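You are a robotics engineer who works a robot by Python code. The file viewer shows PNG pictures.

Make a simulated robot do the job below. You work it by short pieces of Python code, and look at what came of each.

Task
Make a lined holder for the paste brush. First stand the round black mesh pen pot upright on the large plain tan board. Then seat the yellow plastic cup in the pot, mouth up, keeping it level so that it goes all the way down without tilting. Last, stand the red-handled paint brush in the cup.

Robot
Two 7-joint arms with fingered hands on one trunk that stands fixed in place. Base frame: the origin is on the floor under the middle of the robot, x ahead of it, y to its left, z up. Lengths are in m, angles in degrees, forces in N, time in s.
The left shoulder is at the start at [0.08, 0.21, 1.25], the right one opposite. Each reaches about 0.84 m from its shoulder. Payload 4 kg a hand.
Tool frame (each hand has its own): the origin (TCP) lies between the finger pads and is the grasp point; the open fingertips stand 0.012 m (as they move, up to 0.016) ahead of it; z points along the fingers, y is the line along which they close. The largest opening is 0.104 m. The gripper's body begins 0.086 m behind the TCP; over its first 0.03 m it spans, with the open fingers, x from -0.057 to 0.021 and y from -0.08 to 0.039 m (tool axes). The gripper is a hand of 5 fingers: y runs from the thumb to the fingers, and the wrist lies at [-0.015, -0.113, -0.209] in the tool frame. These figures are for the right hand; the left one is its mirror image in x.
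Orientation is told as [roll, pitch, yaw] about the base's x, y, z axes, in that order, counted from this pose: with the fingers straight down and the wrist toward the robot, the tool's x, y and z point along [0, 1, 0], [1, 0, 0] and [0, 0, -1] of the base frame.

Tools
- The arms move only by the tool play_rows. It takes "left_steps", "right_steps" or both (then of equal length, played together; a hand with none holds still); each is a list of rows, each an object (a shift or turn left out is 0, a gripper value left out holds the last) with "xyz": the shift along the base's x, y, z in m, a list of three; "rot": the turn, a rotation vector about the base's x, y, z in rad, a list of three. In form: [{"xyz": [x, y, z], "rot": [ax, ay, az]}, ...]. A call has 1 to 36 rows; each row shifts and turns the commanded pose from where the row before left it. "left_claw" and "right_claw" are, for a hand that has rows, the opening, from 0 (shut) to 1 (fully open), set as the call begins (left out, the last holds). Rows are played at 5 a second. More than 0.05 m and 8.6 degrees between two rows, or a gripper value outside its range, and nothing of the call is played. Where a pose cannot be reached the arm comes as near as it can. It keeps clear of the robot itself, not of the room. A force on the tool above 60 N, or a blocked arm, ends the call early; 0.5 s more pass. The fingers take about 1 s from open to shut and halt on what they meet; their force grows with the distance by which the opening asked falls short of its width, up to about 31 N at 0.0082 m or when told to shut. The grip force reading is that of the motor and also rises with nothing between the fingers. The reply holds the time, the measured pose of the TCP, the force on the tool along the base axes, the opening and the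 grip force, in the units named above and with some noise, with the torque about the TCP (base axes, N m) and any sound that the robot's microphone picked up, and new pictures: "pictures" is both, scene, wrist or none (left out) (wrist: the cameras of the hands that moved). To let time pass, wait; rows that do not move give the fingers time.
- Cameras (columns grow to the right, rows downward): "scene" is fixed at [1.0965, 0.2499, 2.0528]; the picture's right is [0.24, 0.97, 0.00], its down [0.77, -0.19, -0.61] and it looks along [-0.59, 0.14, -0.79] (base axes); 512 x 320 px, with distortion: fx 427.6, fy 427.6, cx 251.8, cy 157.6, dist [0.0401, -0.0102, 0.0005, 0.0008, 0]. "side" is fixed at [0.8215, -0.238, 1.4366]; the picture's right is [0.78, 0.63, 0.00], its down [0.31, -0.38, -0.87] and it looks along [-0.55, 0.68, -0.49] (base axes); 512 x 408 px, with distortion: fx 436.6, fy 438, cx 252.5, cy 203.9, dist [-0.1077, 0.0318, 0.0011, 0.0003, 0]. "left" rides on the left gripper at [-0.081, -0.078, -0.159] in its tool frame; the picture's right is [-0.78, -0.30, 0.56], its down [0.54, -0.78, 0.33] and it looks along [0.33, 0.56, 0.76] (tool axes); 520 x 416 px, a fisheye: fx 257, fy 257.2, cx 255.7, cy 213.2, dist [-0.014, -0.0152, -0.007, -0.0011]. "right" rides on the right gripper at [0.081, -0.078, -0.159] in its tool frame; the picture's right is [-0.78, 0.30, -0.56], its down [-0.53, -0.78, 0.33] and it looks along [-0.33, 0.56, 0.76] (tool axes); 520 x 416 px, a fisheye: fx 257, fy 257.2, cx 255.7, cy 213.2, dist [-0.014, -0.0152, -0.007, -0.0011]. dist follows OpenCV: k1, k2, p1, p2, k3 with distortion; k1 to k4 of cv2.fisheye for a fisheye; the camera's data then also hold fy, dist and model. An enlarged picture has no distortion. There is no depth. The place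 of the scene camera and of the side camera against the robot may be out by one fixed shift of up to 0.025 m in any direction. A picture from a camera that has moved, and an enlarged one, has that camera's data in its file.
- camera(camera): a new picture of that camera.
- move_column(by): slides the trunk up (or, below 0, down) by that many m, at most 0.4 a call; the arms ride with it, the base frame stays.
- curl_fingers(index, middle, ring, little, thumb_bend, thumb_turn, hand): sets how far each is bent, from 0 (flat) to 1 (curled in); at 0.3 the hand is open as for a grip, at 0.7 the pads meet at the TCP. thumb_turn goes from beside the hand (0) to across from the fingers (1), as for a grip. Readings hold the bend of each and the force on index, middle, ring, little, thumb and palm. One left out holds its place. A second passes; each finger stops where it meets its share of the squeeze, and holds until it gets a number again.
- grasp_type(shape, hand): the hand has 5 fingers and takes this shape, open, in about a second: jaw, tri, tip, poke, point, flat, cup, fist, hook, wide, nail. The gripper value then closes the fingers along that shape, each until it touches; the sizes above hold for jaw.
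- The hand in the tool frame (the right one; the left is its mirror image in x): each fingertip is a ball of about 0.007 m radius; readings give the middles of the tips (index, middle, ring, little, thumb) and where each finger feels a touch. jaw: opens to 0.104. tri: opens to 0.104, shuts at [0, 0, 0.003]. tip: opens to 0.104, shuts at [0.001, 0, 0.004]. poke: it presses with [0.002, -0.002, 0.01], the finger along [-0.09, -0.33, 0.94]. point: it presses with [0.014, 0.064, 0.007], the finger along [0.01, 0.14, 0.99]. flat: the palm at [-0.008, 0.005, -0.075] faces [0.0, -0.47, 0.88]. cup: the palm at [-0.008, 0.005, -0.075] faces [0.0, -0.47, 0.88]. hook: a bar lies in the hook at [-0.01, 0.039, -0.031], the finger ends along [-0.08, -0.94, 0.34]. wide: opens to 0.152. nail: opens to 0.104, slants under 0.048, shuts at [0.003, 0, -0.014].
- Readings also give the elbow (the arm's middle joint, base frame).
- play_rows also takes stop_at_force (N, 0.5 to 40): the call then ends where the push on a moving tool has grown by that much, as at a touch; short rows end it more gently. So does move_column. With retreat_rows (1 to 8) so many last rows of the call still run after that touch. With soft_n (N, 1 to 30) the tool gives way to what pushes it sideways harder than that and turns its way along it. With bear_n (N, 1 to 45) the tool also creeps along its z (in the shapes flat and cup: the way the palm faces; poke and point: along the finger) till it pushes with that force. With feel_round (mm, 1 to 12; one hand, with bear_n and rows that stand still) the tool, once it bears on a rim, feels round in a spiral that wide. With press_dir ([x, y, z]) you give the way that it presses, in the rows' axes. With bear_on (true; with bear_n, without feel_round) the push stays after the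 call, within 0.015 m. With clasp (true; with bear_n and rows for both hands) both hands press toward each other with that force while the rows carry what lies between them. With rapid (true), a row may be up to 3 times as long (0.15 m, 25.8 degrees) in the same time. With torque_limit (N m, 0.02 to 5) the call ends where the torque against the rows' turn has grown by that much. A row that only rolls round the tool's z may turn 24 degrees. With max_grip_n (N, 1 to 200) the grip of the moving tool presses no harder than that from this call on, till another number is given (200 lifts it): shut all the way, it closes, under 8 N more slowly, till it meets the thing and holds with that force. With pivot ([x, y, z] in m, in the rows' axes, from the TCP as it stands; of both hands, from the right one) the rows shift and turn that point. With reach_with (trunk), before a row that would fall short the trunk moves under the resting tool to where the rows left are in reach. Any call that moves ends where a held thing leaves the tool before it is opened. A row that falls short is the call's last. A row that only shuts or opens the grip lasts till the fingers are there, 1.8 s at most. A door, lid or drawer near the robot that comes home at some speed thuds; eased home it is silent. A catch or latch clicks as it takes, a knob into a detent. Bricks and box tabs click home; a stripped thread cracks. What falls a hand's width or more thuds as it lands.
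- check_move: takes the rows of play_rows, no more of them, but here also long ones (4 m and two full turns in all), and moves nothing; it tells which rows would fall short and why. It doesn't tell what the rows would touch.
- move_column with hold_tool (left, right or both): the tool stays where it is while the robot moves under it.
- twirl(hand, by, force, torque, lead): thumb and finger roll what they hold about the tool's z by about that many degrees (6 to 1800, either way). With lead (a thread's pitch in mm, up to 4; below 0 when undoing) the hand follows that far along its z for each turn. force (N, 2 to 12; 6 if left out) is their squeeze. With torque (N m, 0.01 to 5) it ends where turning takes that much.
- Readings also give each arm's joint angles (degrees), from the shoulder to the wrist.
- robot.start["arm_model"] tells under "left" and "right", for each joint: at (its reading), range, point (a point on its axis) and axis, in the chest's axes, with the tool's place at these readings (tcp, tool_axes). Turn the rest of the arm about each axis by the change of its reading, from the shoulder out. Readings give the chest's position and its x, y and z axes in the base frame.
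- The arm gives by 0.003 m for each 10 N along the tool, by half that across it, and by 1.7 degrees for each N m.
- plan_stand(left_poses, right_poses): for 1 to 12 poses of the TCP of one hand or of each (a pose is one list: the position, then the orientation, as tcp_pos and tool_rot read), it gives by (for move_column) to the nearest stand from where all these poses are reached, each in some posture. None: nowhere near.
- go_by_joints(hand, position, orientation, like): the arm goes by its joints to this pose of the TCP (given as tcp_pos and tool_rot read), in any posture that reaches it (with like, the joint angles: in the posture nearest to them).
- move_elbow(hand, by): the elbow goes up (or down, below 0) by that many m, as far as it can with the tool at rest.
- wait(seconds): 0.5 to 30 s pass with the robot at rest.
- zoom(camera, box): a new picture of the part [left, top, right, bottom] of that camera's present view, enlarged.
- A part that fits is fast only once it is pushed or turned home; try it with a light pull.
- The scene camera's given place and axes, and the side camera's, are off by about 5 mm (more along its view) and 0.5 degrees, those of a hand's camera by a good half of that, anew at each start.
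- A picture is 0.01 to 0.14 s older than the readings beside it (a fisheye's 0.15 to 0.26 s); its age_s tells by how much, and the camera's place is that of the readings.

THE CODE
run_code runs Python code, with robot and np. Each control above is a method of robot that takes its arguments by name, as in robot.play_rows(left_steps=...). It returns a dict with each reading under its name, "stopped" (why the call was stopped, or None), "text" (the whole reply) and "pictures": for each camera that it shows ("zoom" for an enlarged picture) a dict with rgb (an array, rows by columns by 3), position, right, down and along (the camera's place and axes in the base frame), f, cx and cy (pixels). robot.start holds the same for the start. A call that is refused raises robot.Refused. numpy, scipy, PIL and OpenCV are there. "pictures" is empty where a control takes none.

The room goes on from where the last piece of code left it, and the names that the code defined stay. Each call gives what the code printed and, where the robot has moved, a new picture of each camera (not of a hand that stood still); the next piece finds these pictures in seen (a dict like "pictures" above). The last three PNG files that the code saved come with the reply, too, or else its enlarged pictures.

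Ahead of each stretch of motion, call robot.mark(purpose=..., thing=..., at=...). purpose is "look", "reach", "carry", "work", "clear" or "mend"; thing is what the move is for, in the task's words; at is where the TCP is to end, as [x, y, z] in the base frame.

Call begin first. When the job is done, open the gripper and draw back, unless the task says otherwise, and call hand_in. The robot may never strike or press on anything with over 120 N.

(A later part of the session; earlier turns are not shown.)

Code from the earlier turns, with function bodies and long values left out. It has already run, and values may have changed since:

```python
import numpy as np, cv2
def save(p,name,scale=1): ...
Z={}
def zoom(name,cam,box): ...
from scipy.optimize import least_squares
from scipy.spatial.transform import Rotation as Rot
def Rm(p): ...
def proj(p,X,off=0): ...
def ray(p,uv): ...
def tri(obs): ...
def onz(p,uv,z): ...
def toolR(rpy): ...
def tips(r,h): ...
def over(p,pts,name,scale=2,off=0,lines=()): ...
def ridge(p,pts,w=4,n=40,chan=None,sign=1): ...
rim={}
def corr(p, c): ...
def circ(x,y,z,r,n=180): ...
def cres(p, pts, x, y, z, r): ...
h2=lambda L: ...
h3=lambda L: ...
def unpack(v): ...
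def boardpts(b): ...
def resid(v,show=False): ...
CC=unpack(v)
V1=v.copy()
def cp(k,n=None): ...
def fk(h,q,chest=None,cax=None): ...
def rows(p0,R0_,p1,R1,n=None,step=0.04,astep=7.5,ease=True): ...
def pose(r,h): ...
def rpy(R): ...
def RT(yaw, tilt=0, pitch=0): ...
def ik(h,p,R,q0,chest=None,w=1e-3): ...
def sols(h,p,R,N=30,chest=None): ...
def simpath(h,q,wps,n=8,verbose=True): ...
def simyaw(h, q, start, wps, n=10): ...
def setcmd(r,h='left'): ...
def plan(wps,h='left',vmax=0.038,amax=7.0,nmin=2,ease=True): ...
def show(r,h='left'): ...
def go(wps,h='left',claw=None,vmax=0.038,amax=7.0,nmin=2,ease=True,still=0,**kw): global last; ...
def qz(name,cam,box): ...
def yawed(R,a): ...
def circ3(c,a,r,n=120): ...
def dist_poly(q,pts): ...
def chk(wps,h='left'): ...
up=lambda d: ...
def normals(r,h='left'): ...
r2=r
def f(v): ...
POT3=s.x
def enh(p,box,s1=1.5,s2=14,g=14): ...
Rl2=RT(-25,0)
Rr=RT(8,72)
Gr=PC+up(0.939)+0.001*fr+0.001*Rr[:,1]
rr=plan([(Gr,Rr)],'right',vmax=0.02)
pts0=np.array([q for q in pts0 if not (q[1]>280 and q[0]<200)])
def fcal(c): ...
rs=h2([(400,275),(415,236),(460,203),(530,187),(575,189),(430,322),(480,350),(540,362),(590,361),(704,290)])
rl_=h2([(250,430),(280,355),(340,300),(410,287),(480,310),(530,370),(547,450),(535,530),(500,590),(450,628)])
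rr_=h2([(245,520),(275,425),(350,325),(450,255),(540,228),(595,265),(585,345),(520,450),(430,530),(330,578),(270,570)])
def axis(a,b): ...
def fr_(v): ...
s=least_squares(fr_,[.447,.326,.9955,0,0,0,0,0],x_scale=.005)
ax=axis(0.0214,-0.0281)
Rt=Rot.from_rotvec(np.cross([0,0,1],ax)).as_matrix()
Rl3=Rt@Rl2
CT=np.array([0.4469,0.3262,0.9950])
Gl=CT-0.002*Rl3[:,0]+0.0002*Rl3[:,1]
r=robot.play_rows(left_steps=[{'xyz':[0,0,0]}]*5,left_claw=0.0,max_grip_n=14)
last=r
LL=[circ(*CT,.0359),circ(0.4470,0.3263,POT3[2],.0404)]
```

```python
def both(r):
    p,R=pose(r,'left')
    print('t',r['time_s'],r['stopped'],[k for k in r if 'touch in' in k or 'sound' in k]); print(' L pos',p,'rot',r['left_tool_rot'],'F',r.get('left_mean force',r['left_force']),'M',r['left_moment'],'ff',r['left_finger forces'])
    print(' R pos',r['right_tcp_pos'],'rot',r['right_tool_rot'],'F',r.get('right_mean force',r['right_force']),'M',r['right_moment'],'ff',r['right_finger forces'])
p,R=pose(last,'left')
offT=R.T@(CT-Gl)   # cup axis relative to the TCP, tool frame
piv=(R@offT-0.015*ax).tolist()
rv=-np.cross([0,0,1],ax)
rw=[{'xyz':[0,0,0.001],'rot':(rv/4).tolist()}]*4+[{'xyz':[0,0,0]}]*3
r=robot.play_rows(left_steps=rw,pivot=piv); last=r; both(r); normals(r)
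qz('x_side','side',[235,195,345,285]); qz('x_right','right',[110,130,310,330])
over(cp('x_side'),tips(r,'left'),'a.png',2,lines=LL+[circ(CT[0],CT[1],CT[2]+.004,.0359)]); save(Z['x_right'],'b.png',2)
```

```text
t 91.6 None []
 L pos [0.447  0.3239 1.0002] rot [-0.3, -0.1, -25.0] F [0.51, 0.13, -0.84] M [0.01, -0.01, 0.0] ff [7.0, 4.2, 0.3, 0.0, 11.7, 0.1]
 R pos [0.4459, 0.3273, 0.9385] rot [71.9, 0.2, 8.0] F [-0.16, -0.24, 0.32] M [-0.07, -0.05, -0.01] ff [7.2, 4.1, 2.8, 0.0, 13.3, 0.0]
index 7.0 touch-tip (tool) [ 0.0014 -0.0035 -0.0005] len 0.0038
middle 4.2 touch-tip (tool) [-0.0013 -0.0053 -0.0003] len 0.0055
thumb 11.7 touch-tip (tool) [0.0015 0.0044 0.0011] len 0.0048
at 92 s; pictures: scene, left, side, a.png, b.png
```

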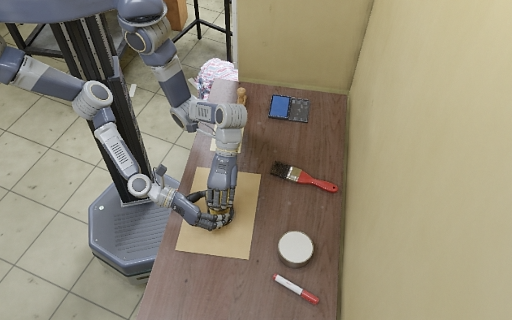

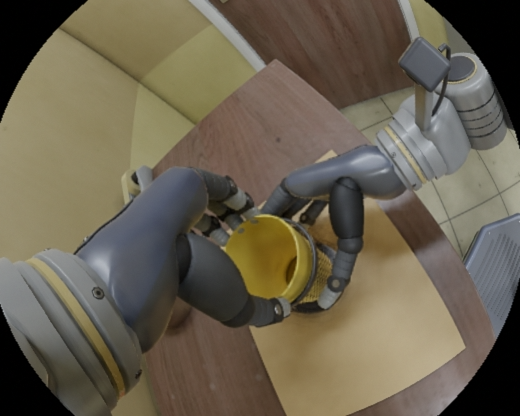

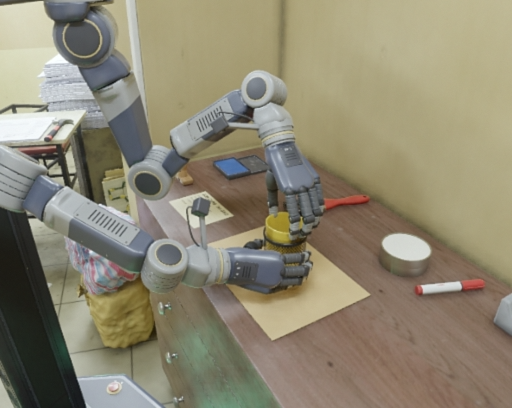

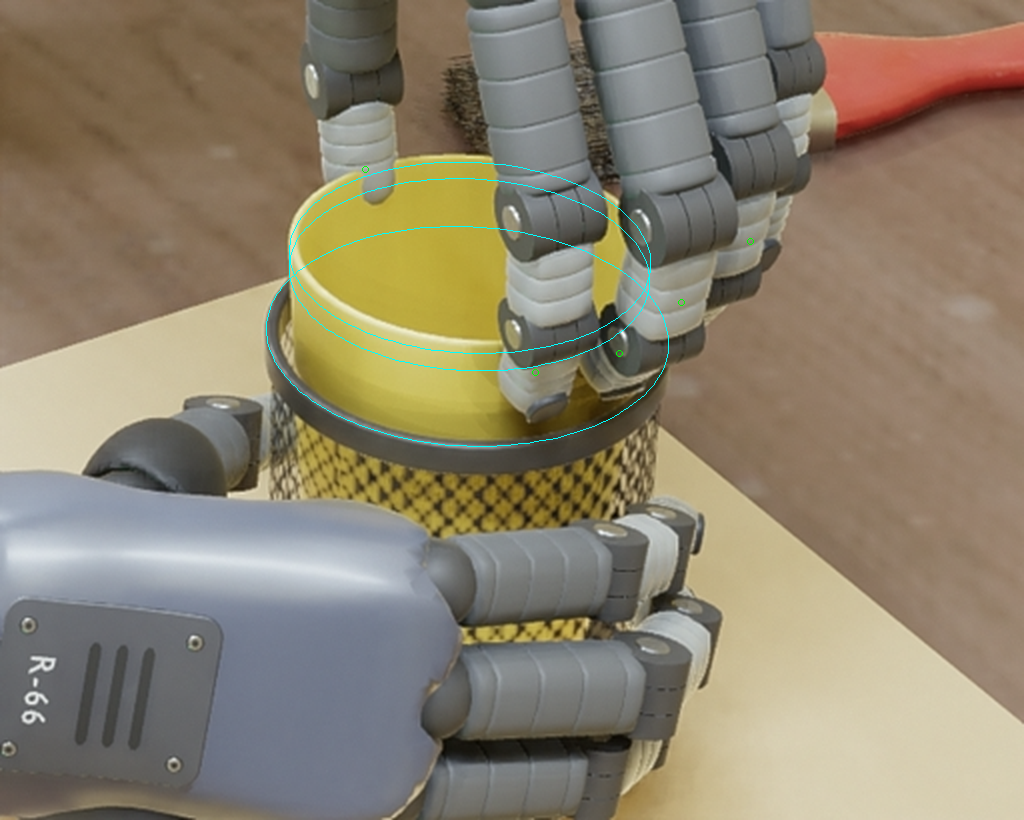

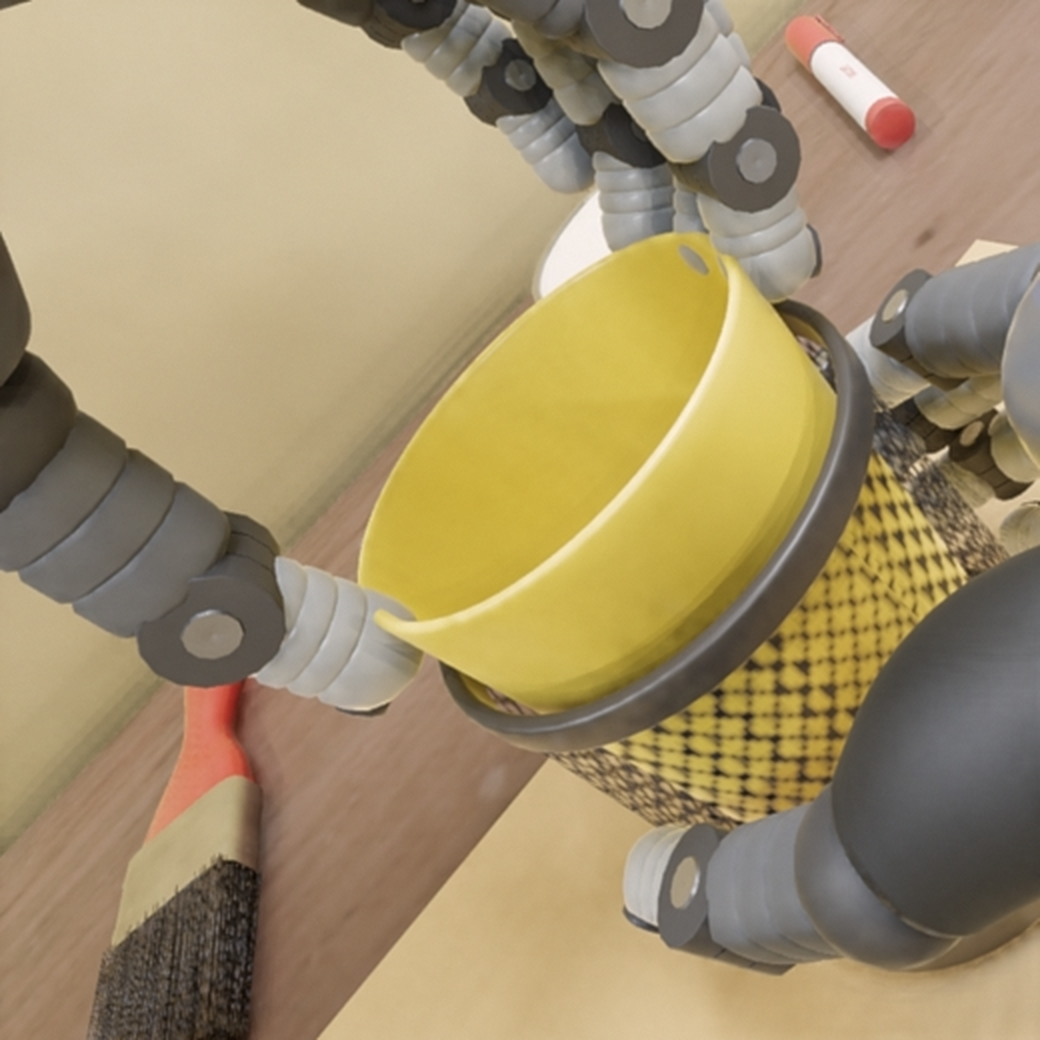

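```python
def twist(deg,lim=0.12,step=2.0):
    global last
    p,R=pose(last,'left'); n=int(np.ceil(abs(deg)/step))
    r=robot.play_rows(left_steps=[{'rot':[0,0,np.radians(deg/n)]}]*n,pivot=(R@offT).tolist(),torque_limit=lim); last=r; both(r); return r
def sink(zmin,F=1.5):
    global last
    p,R=pose(last,'left'); d=p[2]-zmin; n=int(np.ceil(d/0.001))
    r=robot.play_rows(left_steps=[{'xyz':[0,0,-d/n]}]*n+[{'xyz':[0,0,0]}]*2,stop_at_force=F); last=r; both(r); return r
def look(tag):
    r=last
    qz(tag+'_side','side',[235,195,345,285]); qz(tag+'_right','right',[110,130,310,330])
    over(cp(tag+'_side'),tips(r,'left'),'a.png',2,lines=[circ(CT[0],CT[1],z,.0359) for z in (0.9967,0.9865)]); save(Z[tag+'_right'],'b.png',2)
r=twist(14)
if not r['stopped']: r=sink(0.9915); normals(r)
look('y')
```

```text
t 93.4 None []
 L pos [0.4472 0.3244 1.0004] rot [0.1, 0.2, -11.1] F [0.7, -0.5, -0.3] M [-0.01, -0.02, 0.0] ff [7.0, 4.7, 0.4, 0.0, 10.7, 0.0]
 R pos [0.4476, 0.3288, 0.9382] rot [72.0, 0.2, 8.1] F [-1.0, 0.3, 0.1] M [-0.01, -0.07, -0.02] ff [7.1, 4.0, 2.5, 0.1, 13.6, 0.0]
t 95.3 stopped in row 7 (left hand): the force on the tool changed by as much as was asked; the commanded pose now lies on the row's line, as far along as the tool got []
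 L pos [0.4466 0.3237 0.9956] rot [0.1, 0.2, -11.1] F [-0.6, -0.8, 0.2] M [0.01, 0.02, -0.02] ff [7.1, 5.2, 0.8, 0.2, 11.8, 0.0]
 R pos [0.4473, 0.3293, 0.9384] rot [72.0, 0.2, 8.0] F [-0.8, 0.4, 0.7] M [-0.02, -0.07, -0.01] ff [7.0, 3.9, 2.3, 0.0, 13.5, 0.0]
index 7.1 touch-tip (tool) [ 0.0004 -0.0055  0.0005] len 0.0055
middle 5.2 touch-tip (tool) [-0.0011 -0.0051  0.0004] len 0.0052
ring 0.8 touch-tip (tool) [-0.0036 -0.0041 -0.0022] len 0.0059
thumb 11.8 touch-tip (tool) [0.0019 0.0046 0.0005] len 0.0050
at 95 s; pictures: scene, left, side, a.png, b.png
```

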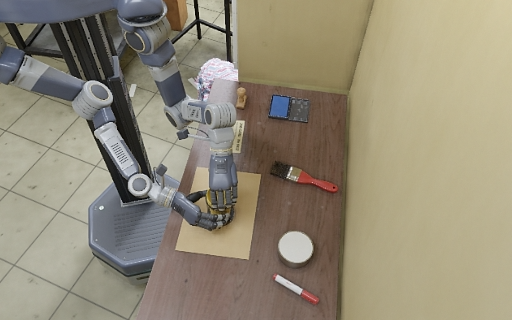

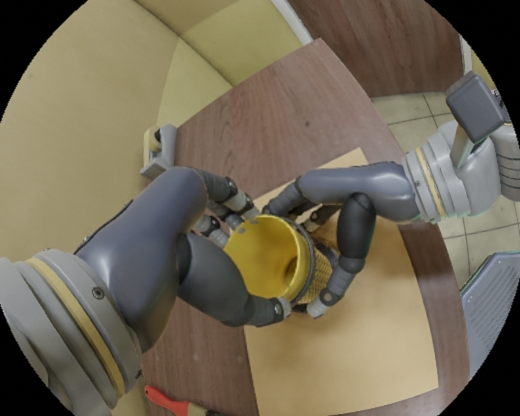

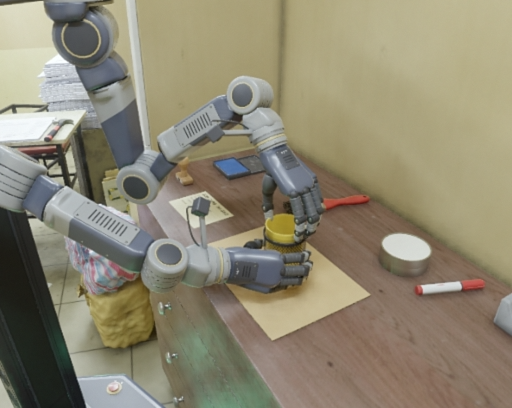

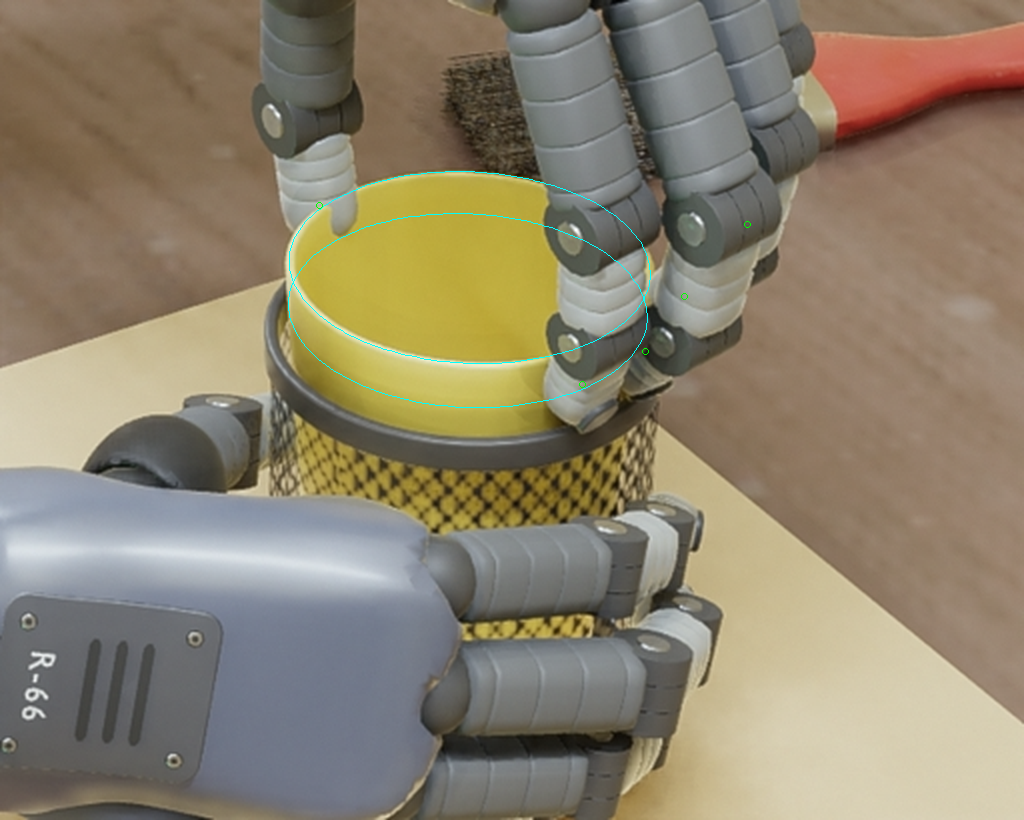

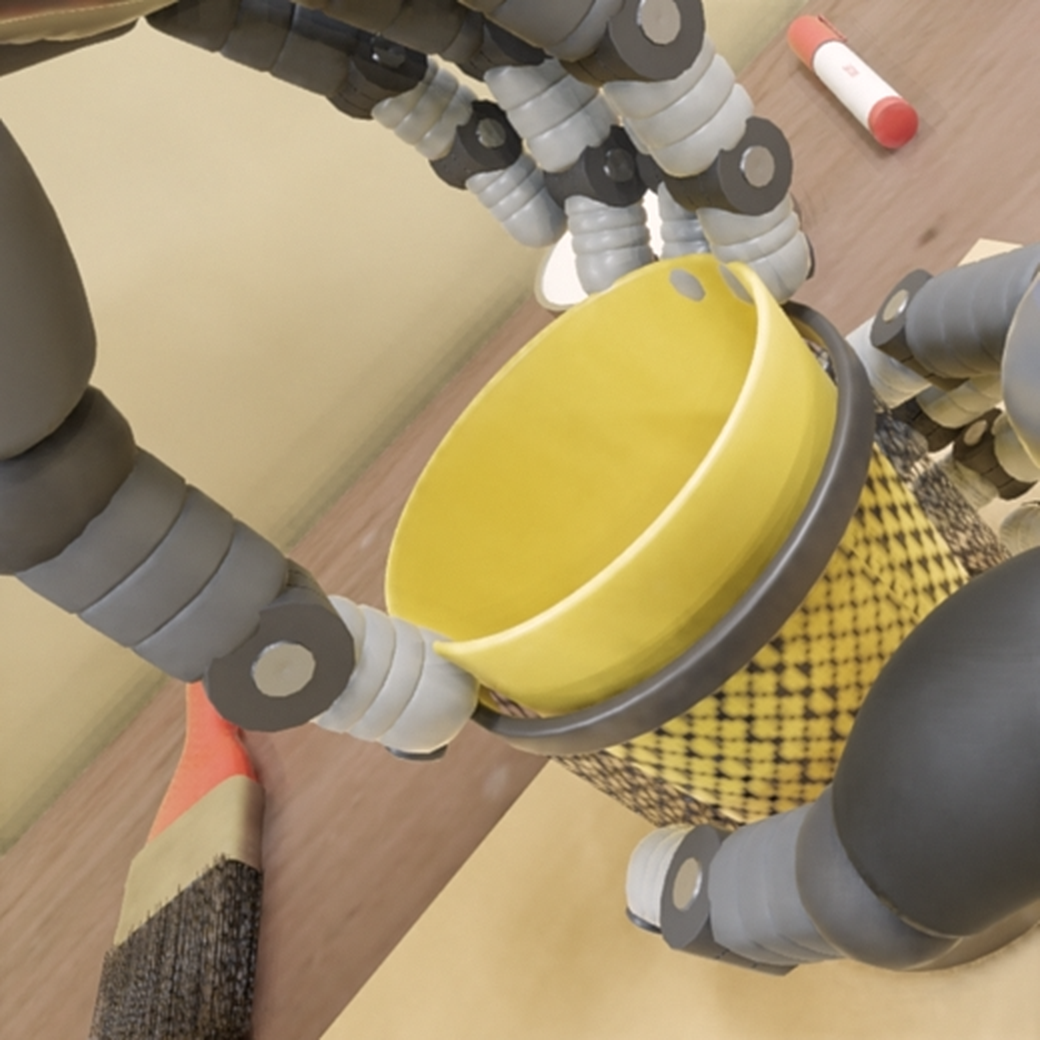

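```python
def sweep(deg,F=1.5,lim=0.25,step=1.0):
    global last
    p,R=pose(last,'left'); n=int(np.ceil(abs(deg)/step))
    r=robot.play_rows(left_steps=[{'rot':[0,0,np.radians(deg/n)]}]*n,pivot=(R@offT).tolist(),torque_limit=lim,bear_n=F); last=r; both(r); return r
for i in range(3):
    r=sweep(-13)
    if r['stopped'] or r['left_tcp_pos'][2]<0.9932: break
normals(r); look('z')
```

```text
t 99.7 stopped in row 10 (left hand): the torque grew by the amount asked; the commanded pose is now the measured one []
 L pos [0.4463 0.324  0.9951] rot [-0.3, 0.1, -19.6] F [0.7, -2.0, 0.2] M [-0.02, -0.01, 0.19] ff [6.9, 5.6, 1.5, 0.0, 13.1, 0.0]
 R pos [0.4472, 0.3293, 0.9403] rot [71.9, 0.2, 7.3] F [0.6, 0.9, -0.6] M [-0.03, -0.07, -0.17] ff [6.6, 3.9, 2.8, 0.0, 13.7, 0.1]
index 6.9 touch-tip (tool) [ 0.0016 -0.0042  0.0005] len 0.0045
middle 5.6 touch-tip (tool) [-0.0017 -0.0049  0.0007] len 0.0052
ring 1.5 touch-tip (tool) [-0.0029 -0.0047 -0.0002] len 0.0055
thumb 13.1 touch-tip (tool) [ 0.0015  0.0046 -0.0001] len 0.0048
at 100 s; pictures: scene, left, side, a.png, b.png
```

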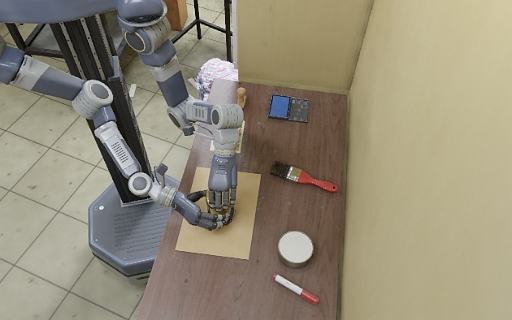

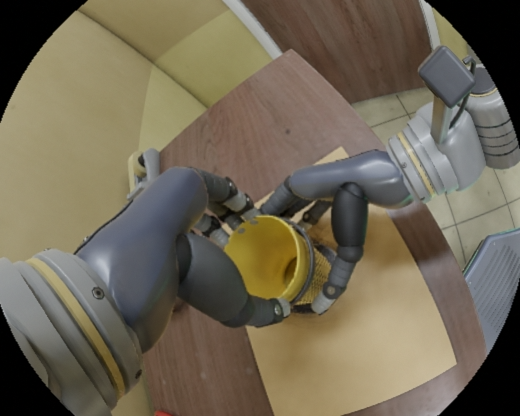

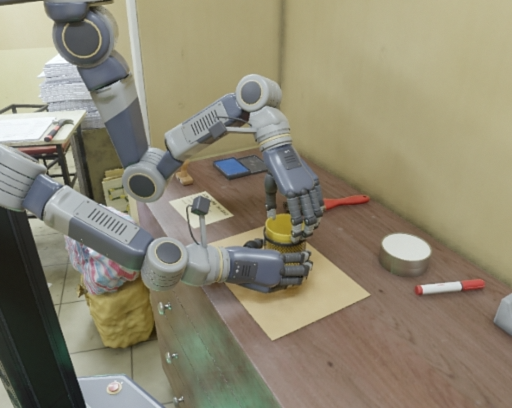

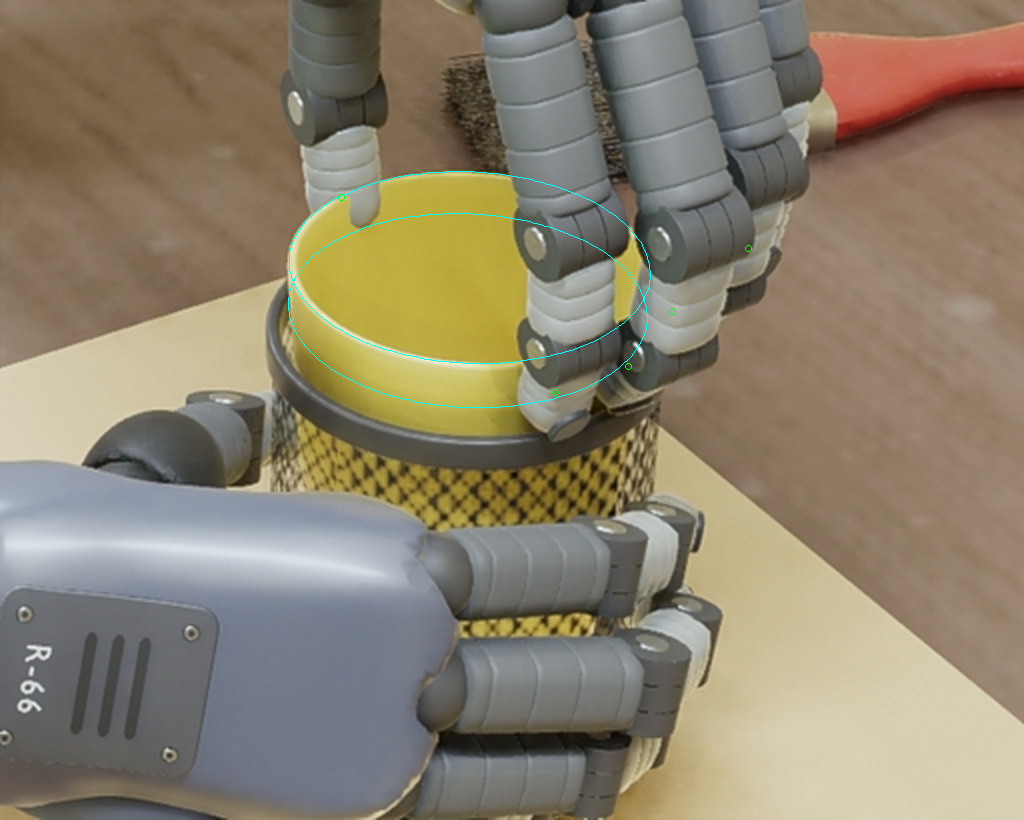

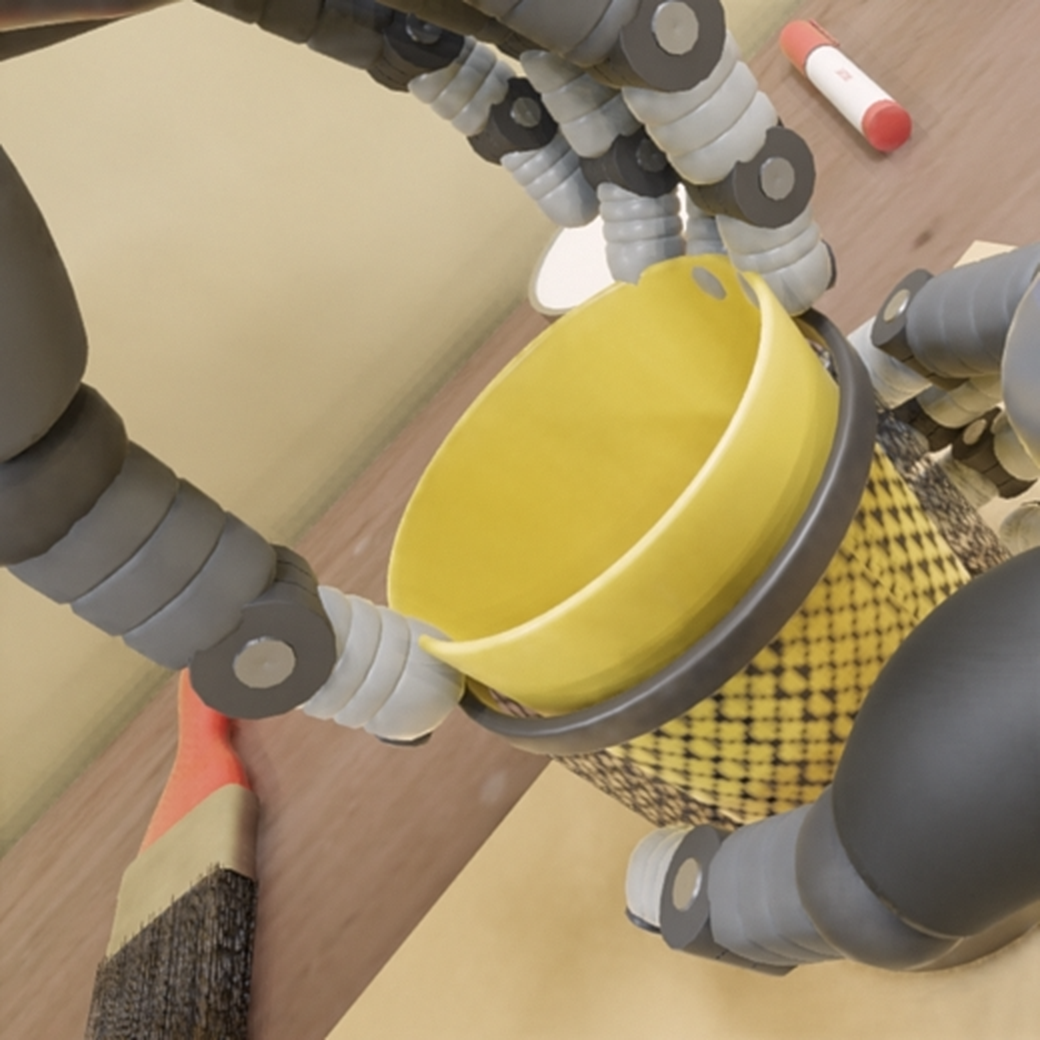

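```python
print(last['text'])
qz('z_left','left',[190,160,390,360]); save(Z['z_left'],'a.png',2)
```

```text
time_s: 99.7
left_tcp_pos: [0.4463, 0.324, 0.9951]
left_tool_rot: [-0.3, 0.1, -19.6]
left_force: [0.7, -2.0, 0.2]
left_moment: [-0.02, -0.01, 0.19]
left_finger_gap: 0.0648
left_grip_force: 13.8
left_shape: jaw
left_bend: [0.45, 0.45, 0.5, 0.5, 0.46, 1.0]
left_finger forces: [6.9, 5.6, 1.5, 0.0, 13.1, 0.0]
left_fingertips: [[-0.0054, 0.0394, 0.0039], [0.0116, 0.04, 0.0035], [0.027, 0.0337, -0.0005], [0.0425, 0.0367, -0.0117], [-0.0007, -0.0411, 0.003]]
left_touch: [[-0.0038, 0.0352, 0.0044], [0.0099, 0.0351, 0.0042], [0.0241, 0.029, -0.0007], -, [0.0008, -0.0365, 0.0029]]
left_joint angles: [48.4, 19.1, -19.3, 106.3, 33.2, -95.8, -36.2]
left_elbow: [0.1277, 0.2755, 1.0205]
right_tcp_pos: [0.4472, 0.3293, 0.9403]
right_tool_rot: [71.9, 0.2, 7.3]
right_force: [0.6, 0.9, -0.6]
right_moment: [-0.03, -0.07, -0.17]
right_finger_gap: 0.0727
right_grip_force: 13.4
right_shape: jaw
right_bend: [0.42, 0.41, 0.41, 0.45, 0.42, 0.99]
right_finger forces: [6.6, 3.9, 2.8, 0.0, 13.7, 0.1]
right_fingertips: [[0.0041, 0.0431, 0.0039], [-0.0111, 0.0449, 0.0029], [-0.0281, 0.045, 0.0006], [-0.0427, 0.0413, -0.0123], [0.0003, -0.0436, 0.0032]]
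right_touch: [[0.0047, 0.04, 0.0006], [-0.011, 0.0396, 0.0029], [-0.0265, 0.0401, 0.0028], -, [-0.0001, -0.0388, 0.0004]]
right_joint angles: [-79.9, 47.5, 86.7, 48.4, 47.1, -33.7, -34.0]
right_elbow: [0.0989, 0.0107, 1.1035]
left joints allow a turn about the tool's z of: [170.0, -100.0]
trunk travel left (down, up): [-0.685, 0.155]
chest position: [0.0033, 0.0021, 1.3097]
chest axes: [[1.0, 0.0, -0.0019], [0.0, 1.0, -0.0016], [0.0019, 0.0016, 1.0]]
stopped in row 10 (left hand): the torque grew by the amount asked; the commanded pose is now the measured one
at 100 s; pictures: a.png
```

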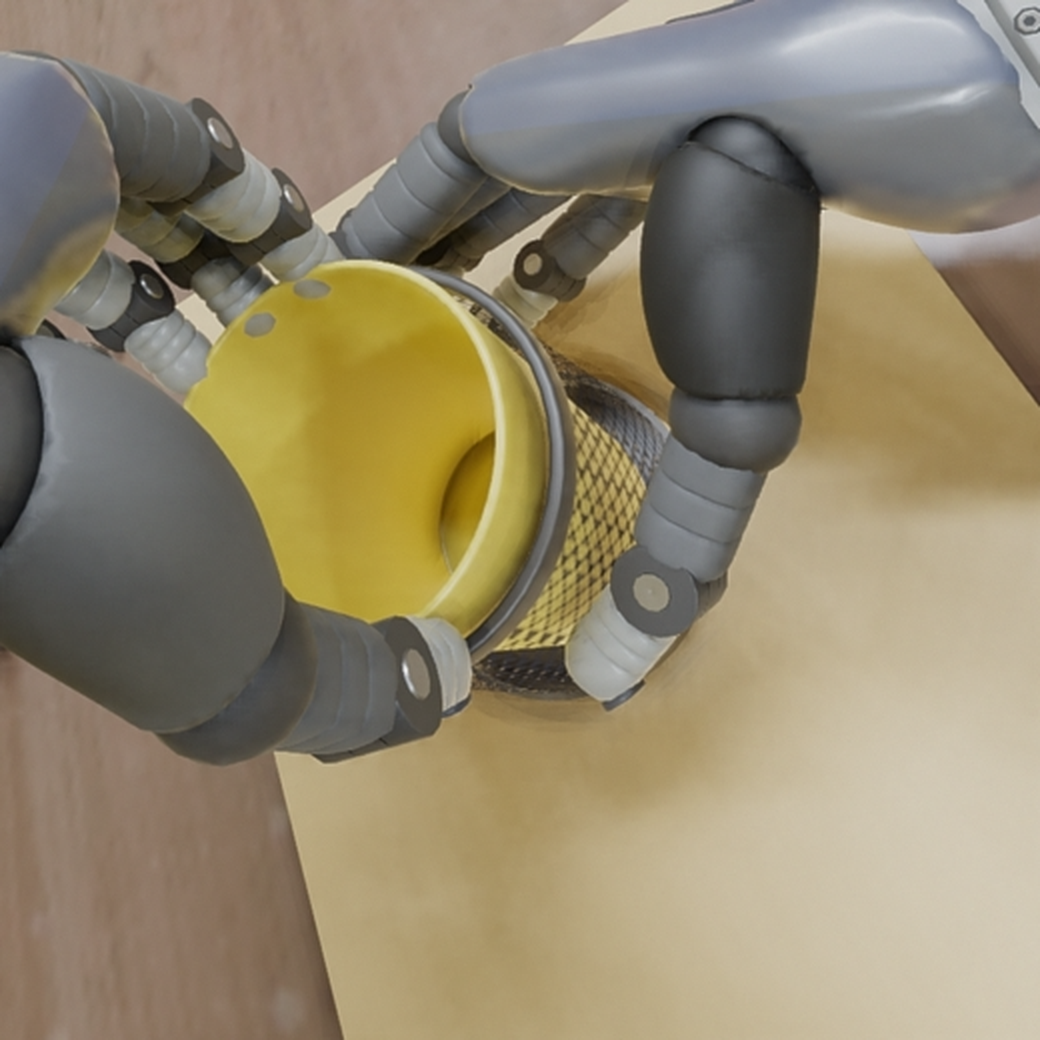

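```python
p,R=pose(last,'left')
rw=[{'xyz':[0,0,0.0013],'rot':[0,0,np.radians(0.7)]}]*4
r=robot.play_rows(left_steps=rw,pivot=(R@offT).tolist()); last=r; both(r)
r=twist(-33.5-r['left_tool_rot'][2],lim=0.15)
if not r['stopped']: r=sink(0.9915); normals(r)
look('aa')
```

```text
t 100.7 None []
 L pos [0.4444 0.3239 0.9994] rot [-0.3, 0.3, -17.2] F [0.1, 0.6, -0.6] M [0.02, -0.01, -0.02] ff [6.4, 5.0, 1.0, 0.0, 11.9, 0.1]
 R pos [0.447, 0.3293, 0.9404] rot [71.9, 0.4, 7.6] F [-0.1, 0.3, -0.5] M [-0.02, -0.04, 0.0] ff [6.7, 4.0, 2.8, 0.1, 13.7, 0.1]
t 102.8 None []
 L pos [0.445  0.325  0.9991] rot [-0.3, 0.0, -33.3] F [0.6, 0.9, 0.2] M [0.0, -0.01, 0.0] ff [6.8, 4.5, 1.0, 0.0, 11.8, 0.0]
 R pos [0.4471, 0.3291, 0.9403] rot [71.8, 0.4, 7.6] F [0.6, -0.4, 0.4] M [-0.05, 0.03, -0.01] ff [7.2, 3.6, 2.6, 0.0, 12.9, 0.1]
t 104.9 stopped in row 8 (left hand): the force on the tool changed by as much as was asked; the commanded pose now lies on the row's line, as far along as the tool got []
 L pos [0.4465 0.3244 0.9933] rot [-0.3, 0.0, -33.3] F [0.0, -0.4, -0.6] M [0.01, 0.0, 0.02] ff [6.9, 4.8, 0.9, 0.0, 11.7, 0.0]
 R pos [0.4469, 0.3293, 0.9403] rot [71.9, 0.3, 7.7] F [0.1, 0.3, -0.2] M [-0.05, -0.05, 0.01] ff [7.1, 3.7, 2.5, 0.0, 12.7, 0.1]
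index 6.9 touch-tip (tool) [ 0.0011 -0.0047  0.0004] len 0.0048
middle 4.8 touch-tip (tool) [-0.0011 -0.0042  0.0008] len 0.0044
ring 0.9 touch-tip (tool) [-0.0032 -0.0041  0.0005] len 0.0052
thumb 11.7 touch-tip (tool) [0.0022 0.0049 0.0002] len 0.0054
at 105 s; pictures: scene, left, side, a.png, b.png
```

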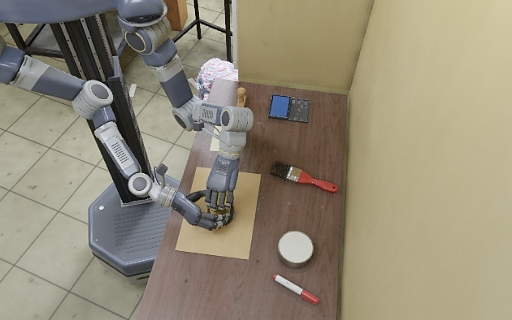

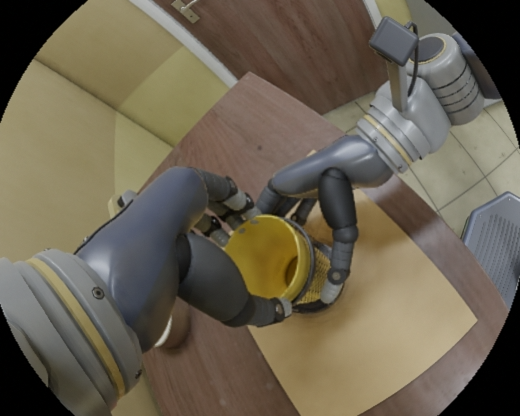

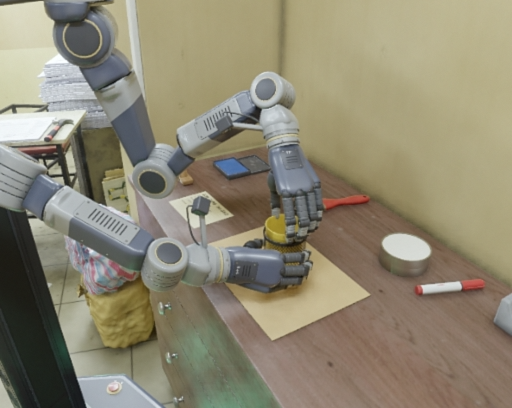

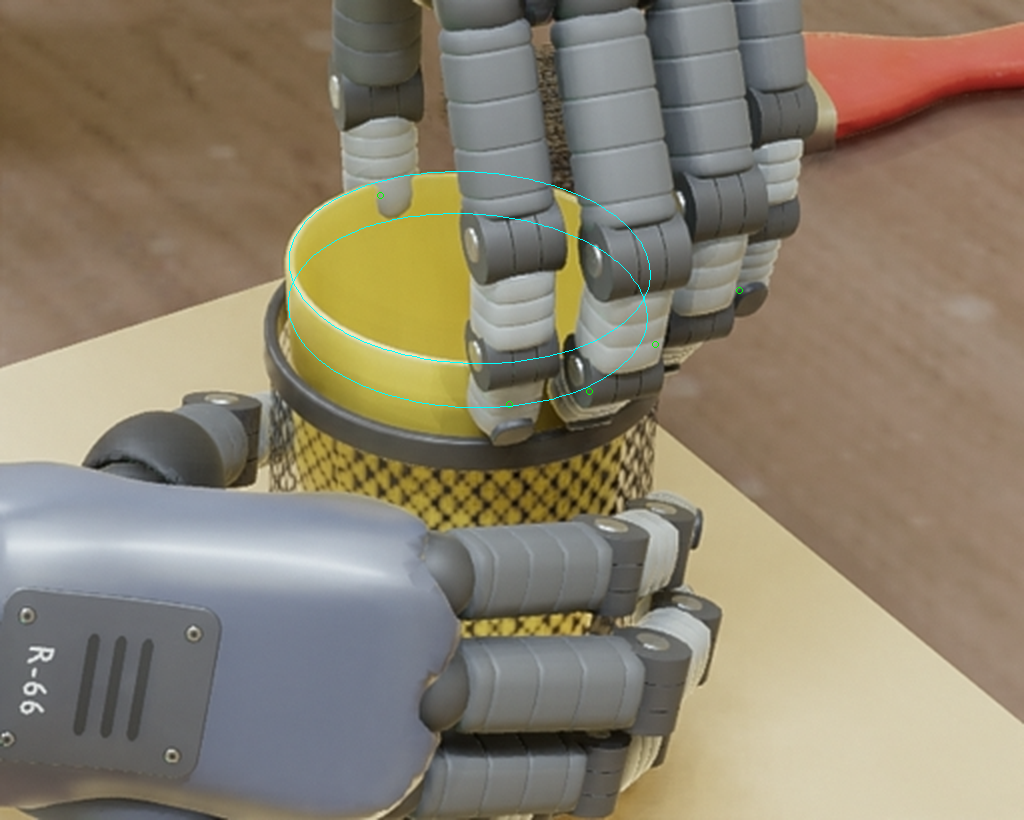

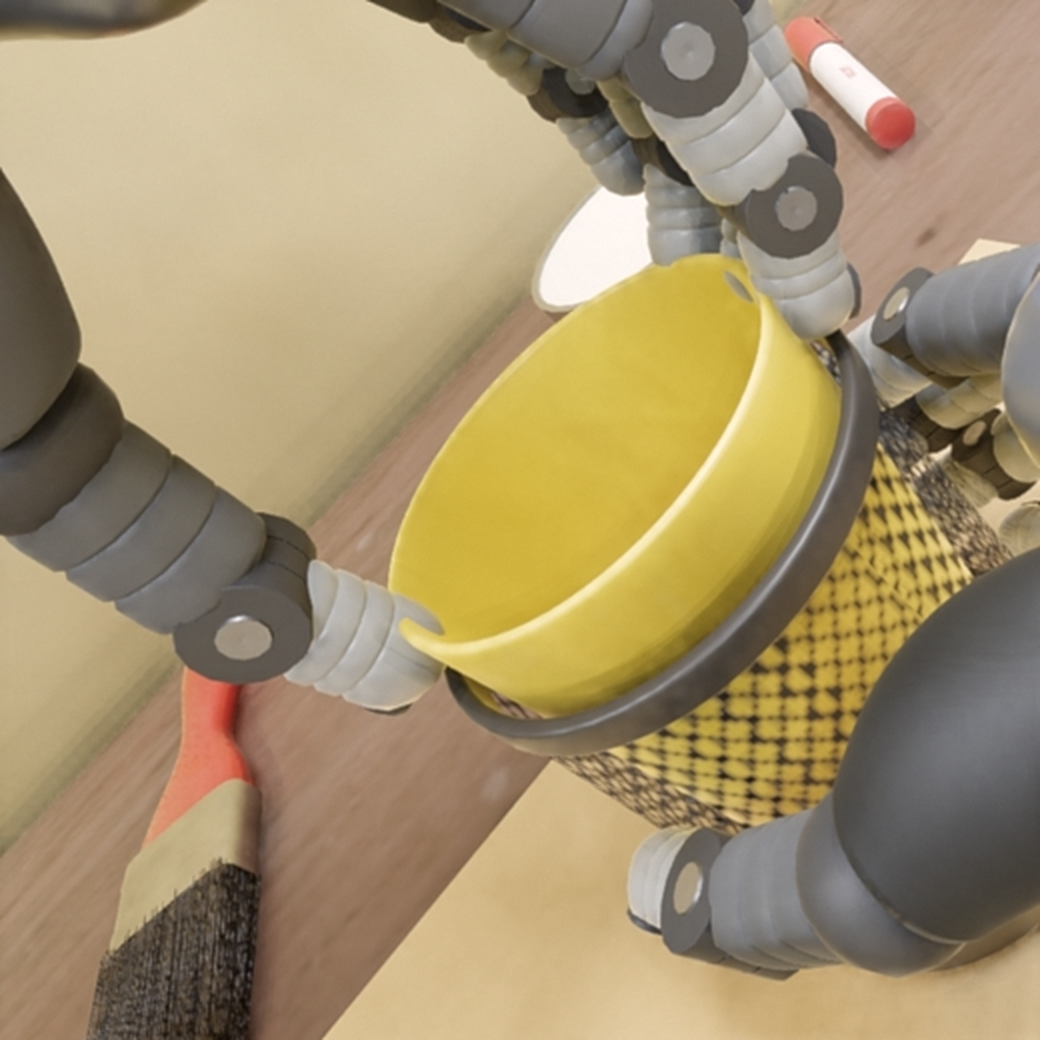

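```python
for i in range(6):
    r=sweep(4.0,F=2.0,lim=0.10,step=0.8)
    if r['stopped'] or r['left_tcp_pos'][2]<0.9918 or abs(r['left_moment'][2])>0.12: break
normals(r); look('ab')
```

```text
t 106.2 stopped in row 4 (left hand): the torque grew by the amount asked; the commanded pose is now the measured one []
 L pos [0.4465 0.324  0.9932] rot [-0.5, 0.0, -31.5] F [-0.1, 0.1, 0.4] M [0.0, 0.0, -0.08] ff [6.9, 5.1, 1.1, 0.1, 12.3, 0.1]
 R pos [0.4469, 0.3292, 0.9403] rot [71.9, 0.3, 7.8] F [0.0, 0.0, -0.4] M [-0.03, -0.07, 0.09] ff [7.1, 3.7, 2.4, 0.0, 12.4, 0.0]
index 6.9 touch-tip (tool) [ 0.0006 -0.0043 -0.0008] len 0.0044
middle 5.1 touch-tip (tool) [-0.0022 -0.0042  0.0008] len 0.0048
ring 1.1 touch-tip (tool) [-0.0026 -0.0043 -0.0003] len 0.0050
thumb 12.3 touch-tip (tool) [0.0005 0.0047 0.0011] len 0.0049
at 106 s; pictures: scene, side, a.png, b.png
```

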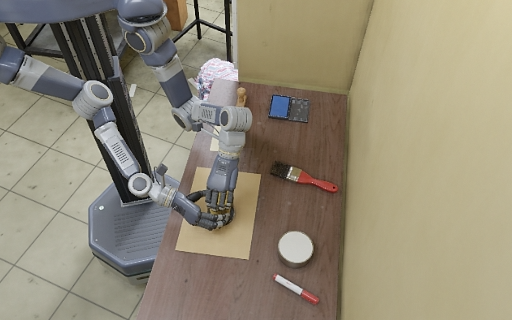

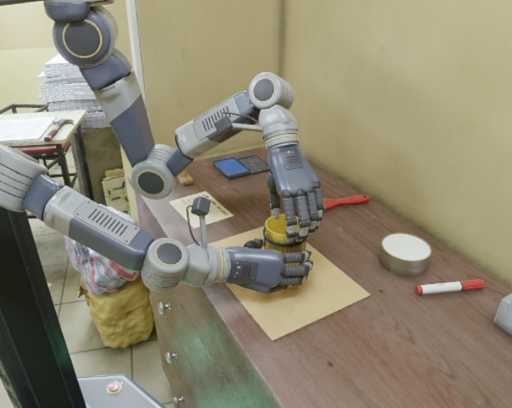

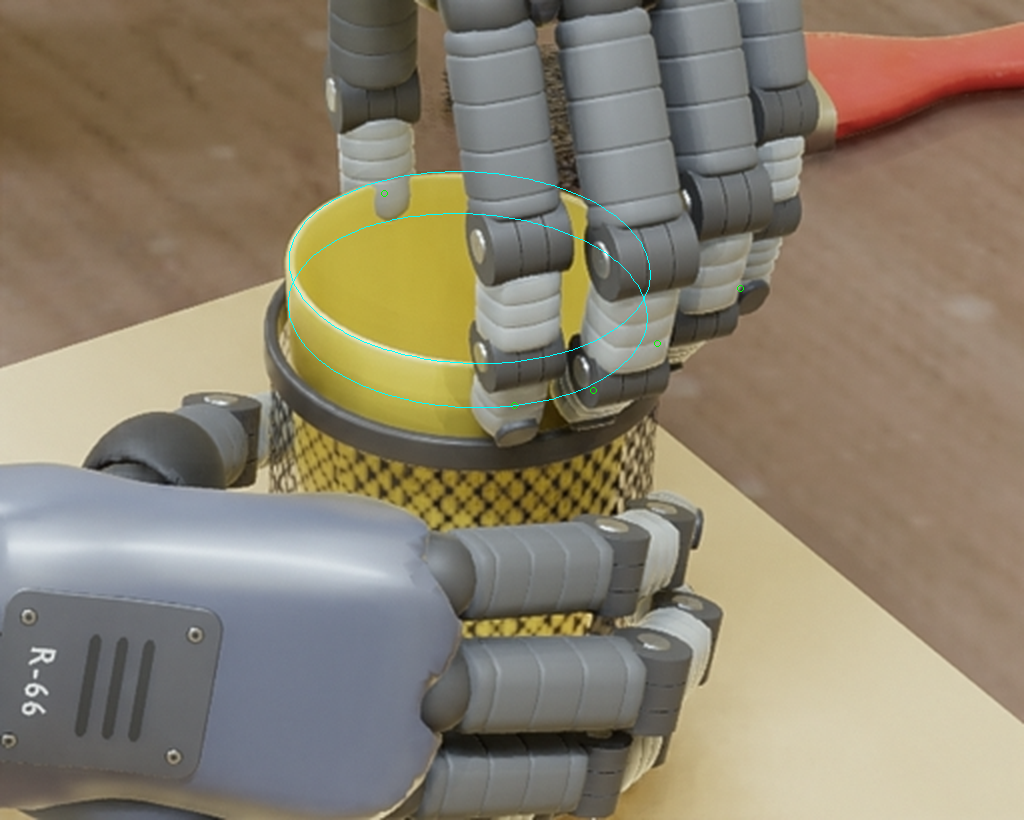

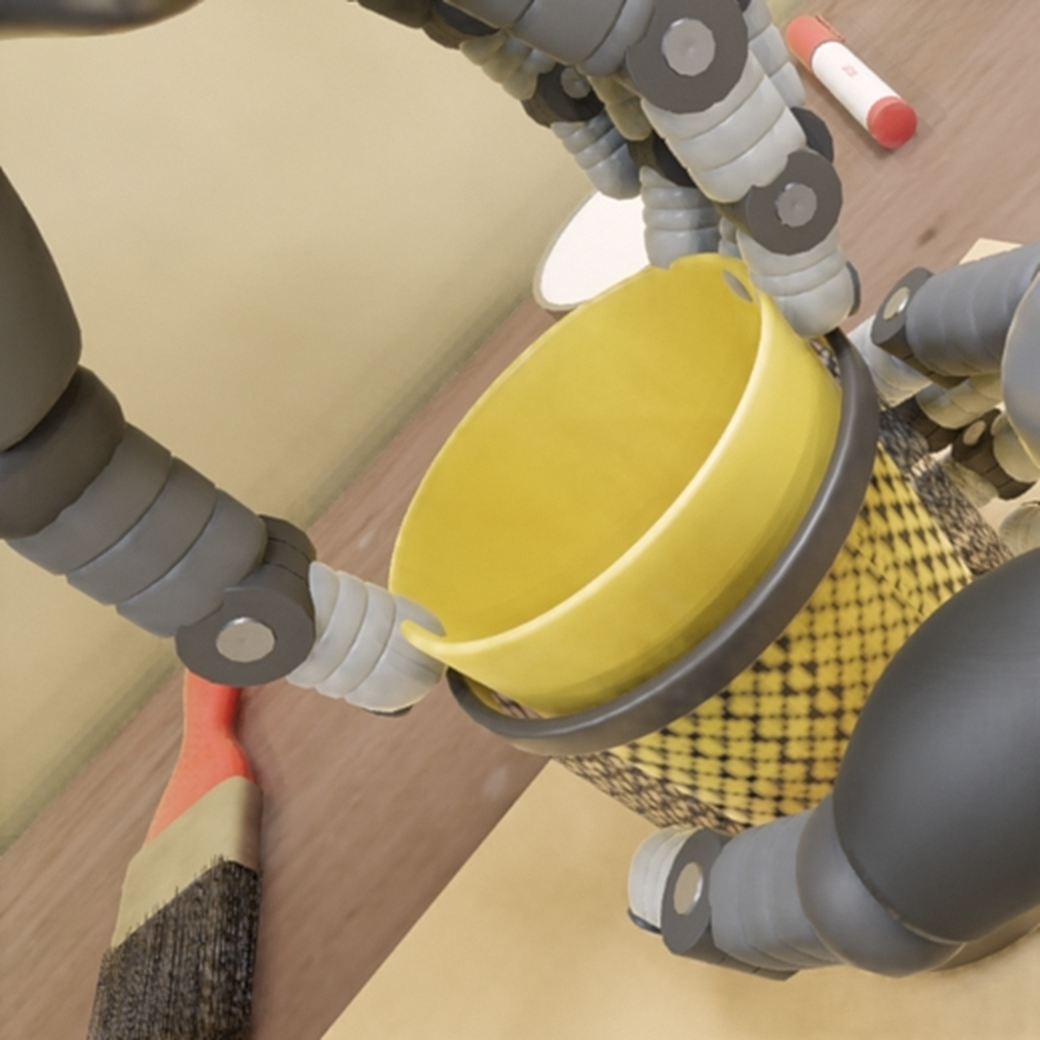

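```python
p,R=pose(last,'left')
robot.mark(purpose='work',thing='yellow plastic cup',at=(p+up(-0.002)).tolist())
rw=[{'xyz':[0,0,0]}]*2+[{'rot':[0,0,np.radians(1.3)]}]*5+[{'rot':[0,0,np.radians(-1.3)]}]*4+[{'xyz':[0,0,0]}]*2
r=robot.play_rows(left_steps=rw,pivot=(R@offT).tolist(),bear_n=8); last=r; both(r); normals(r); look('ac')
```

```text
t 108.9 None []
 L pos [0.4478 0.3233 0.9914] rot [-0.1, 0.1, -30.2] F [-0.4, -0.46, 7.57] M [-0.02, -0.08, -0.13] ff [7.0, 5.2, 0.8, 0.1, 11.2, 0.0]
 R pos [0.4468, 0.3291, 0.9403] rot [71.9, 0.2, 8.0] F [1.19, 0.68, -0.41] M [-0.01, -0.06, 0.23] ff [8.0, 4.0, 2.2, 0.0, 11.5, 0.0]
index 7.0 touch-tip (tool) [ 0.0009 -0.004   0.0003] len 0.0041
middle 5.2 touch-tip (tool) [-0.0025 -0.0034  0.0025] len 0.0049
ring 0.8 touch-tip (tool) [-0.0039 -0.0046  0.0003] len 0.0060
thumb 11.2 touch-tip (tool) [ 0.0008  0.0052 -0.0011] len 0.0054
at 109 s; pictures: scene, side, a.png, b.png
```

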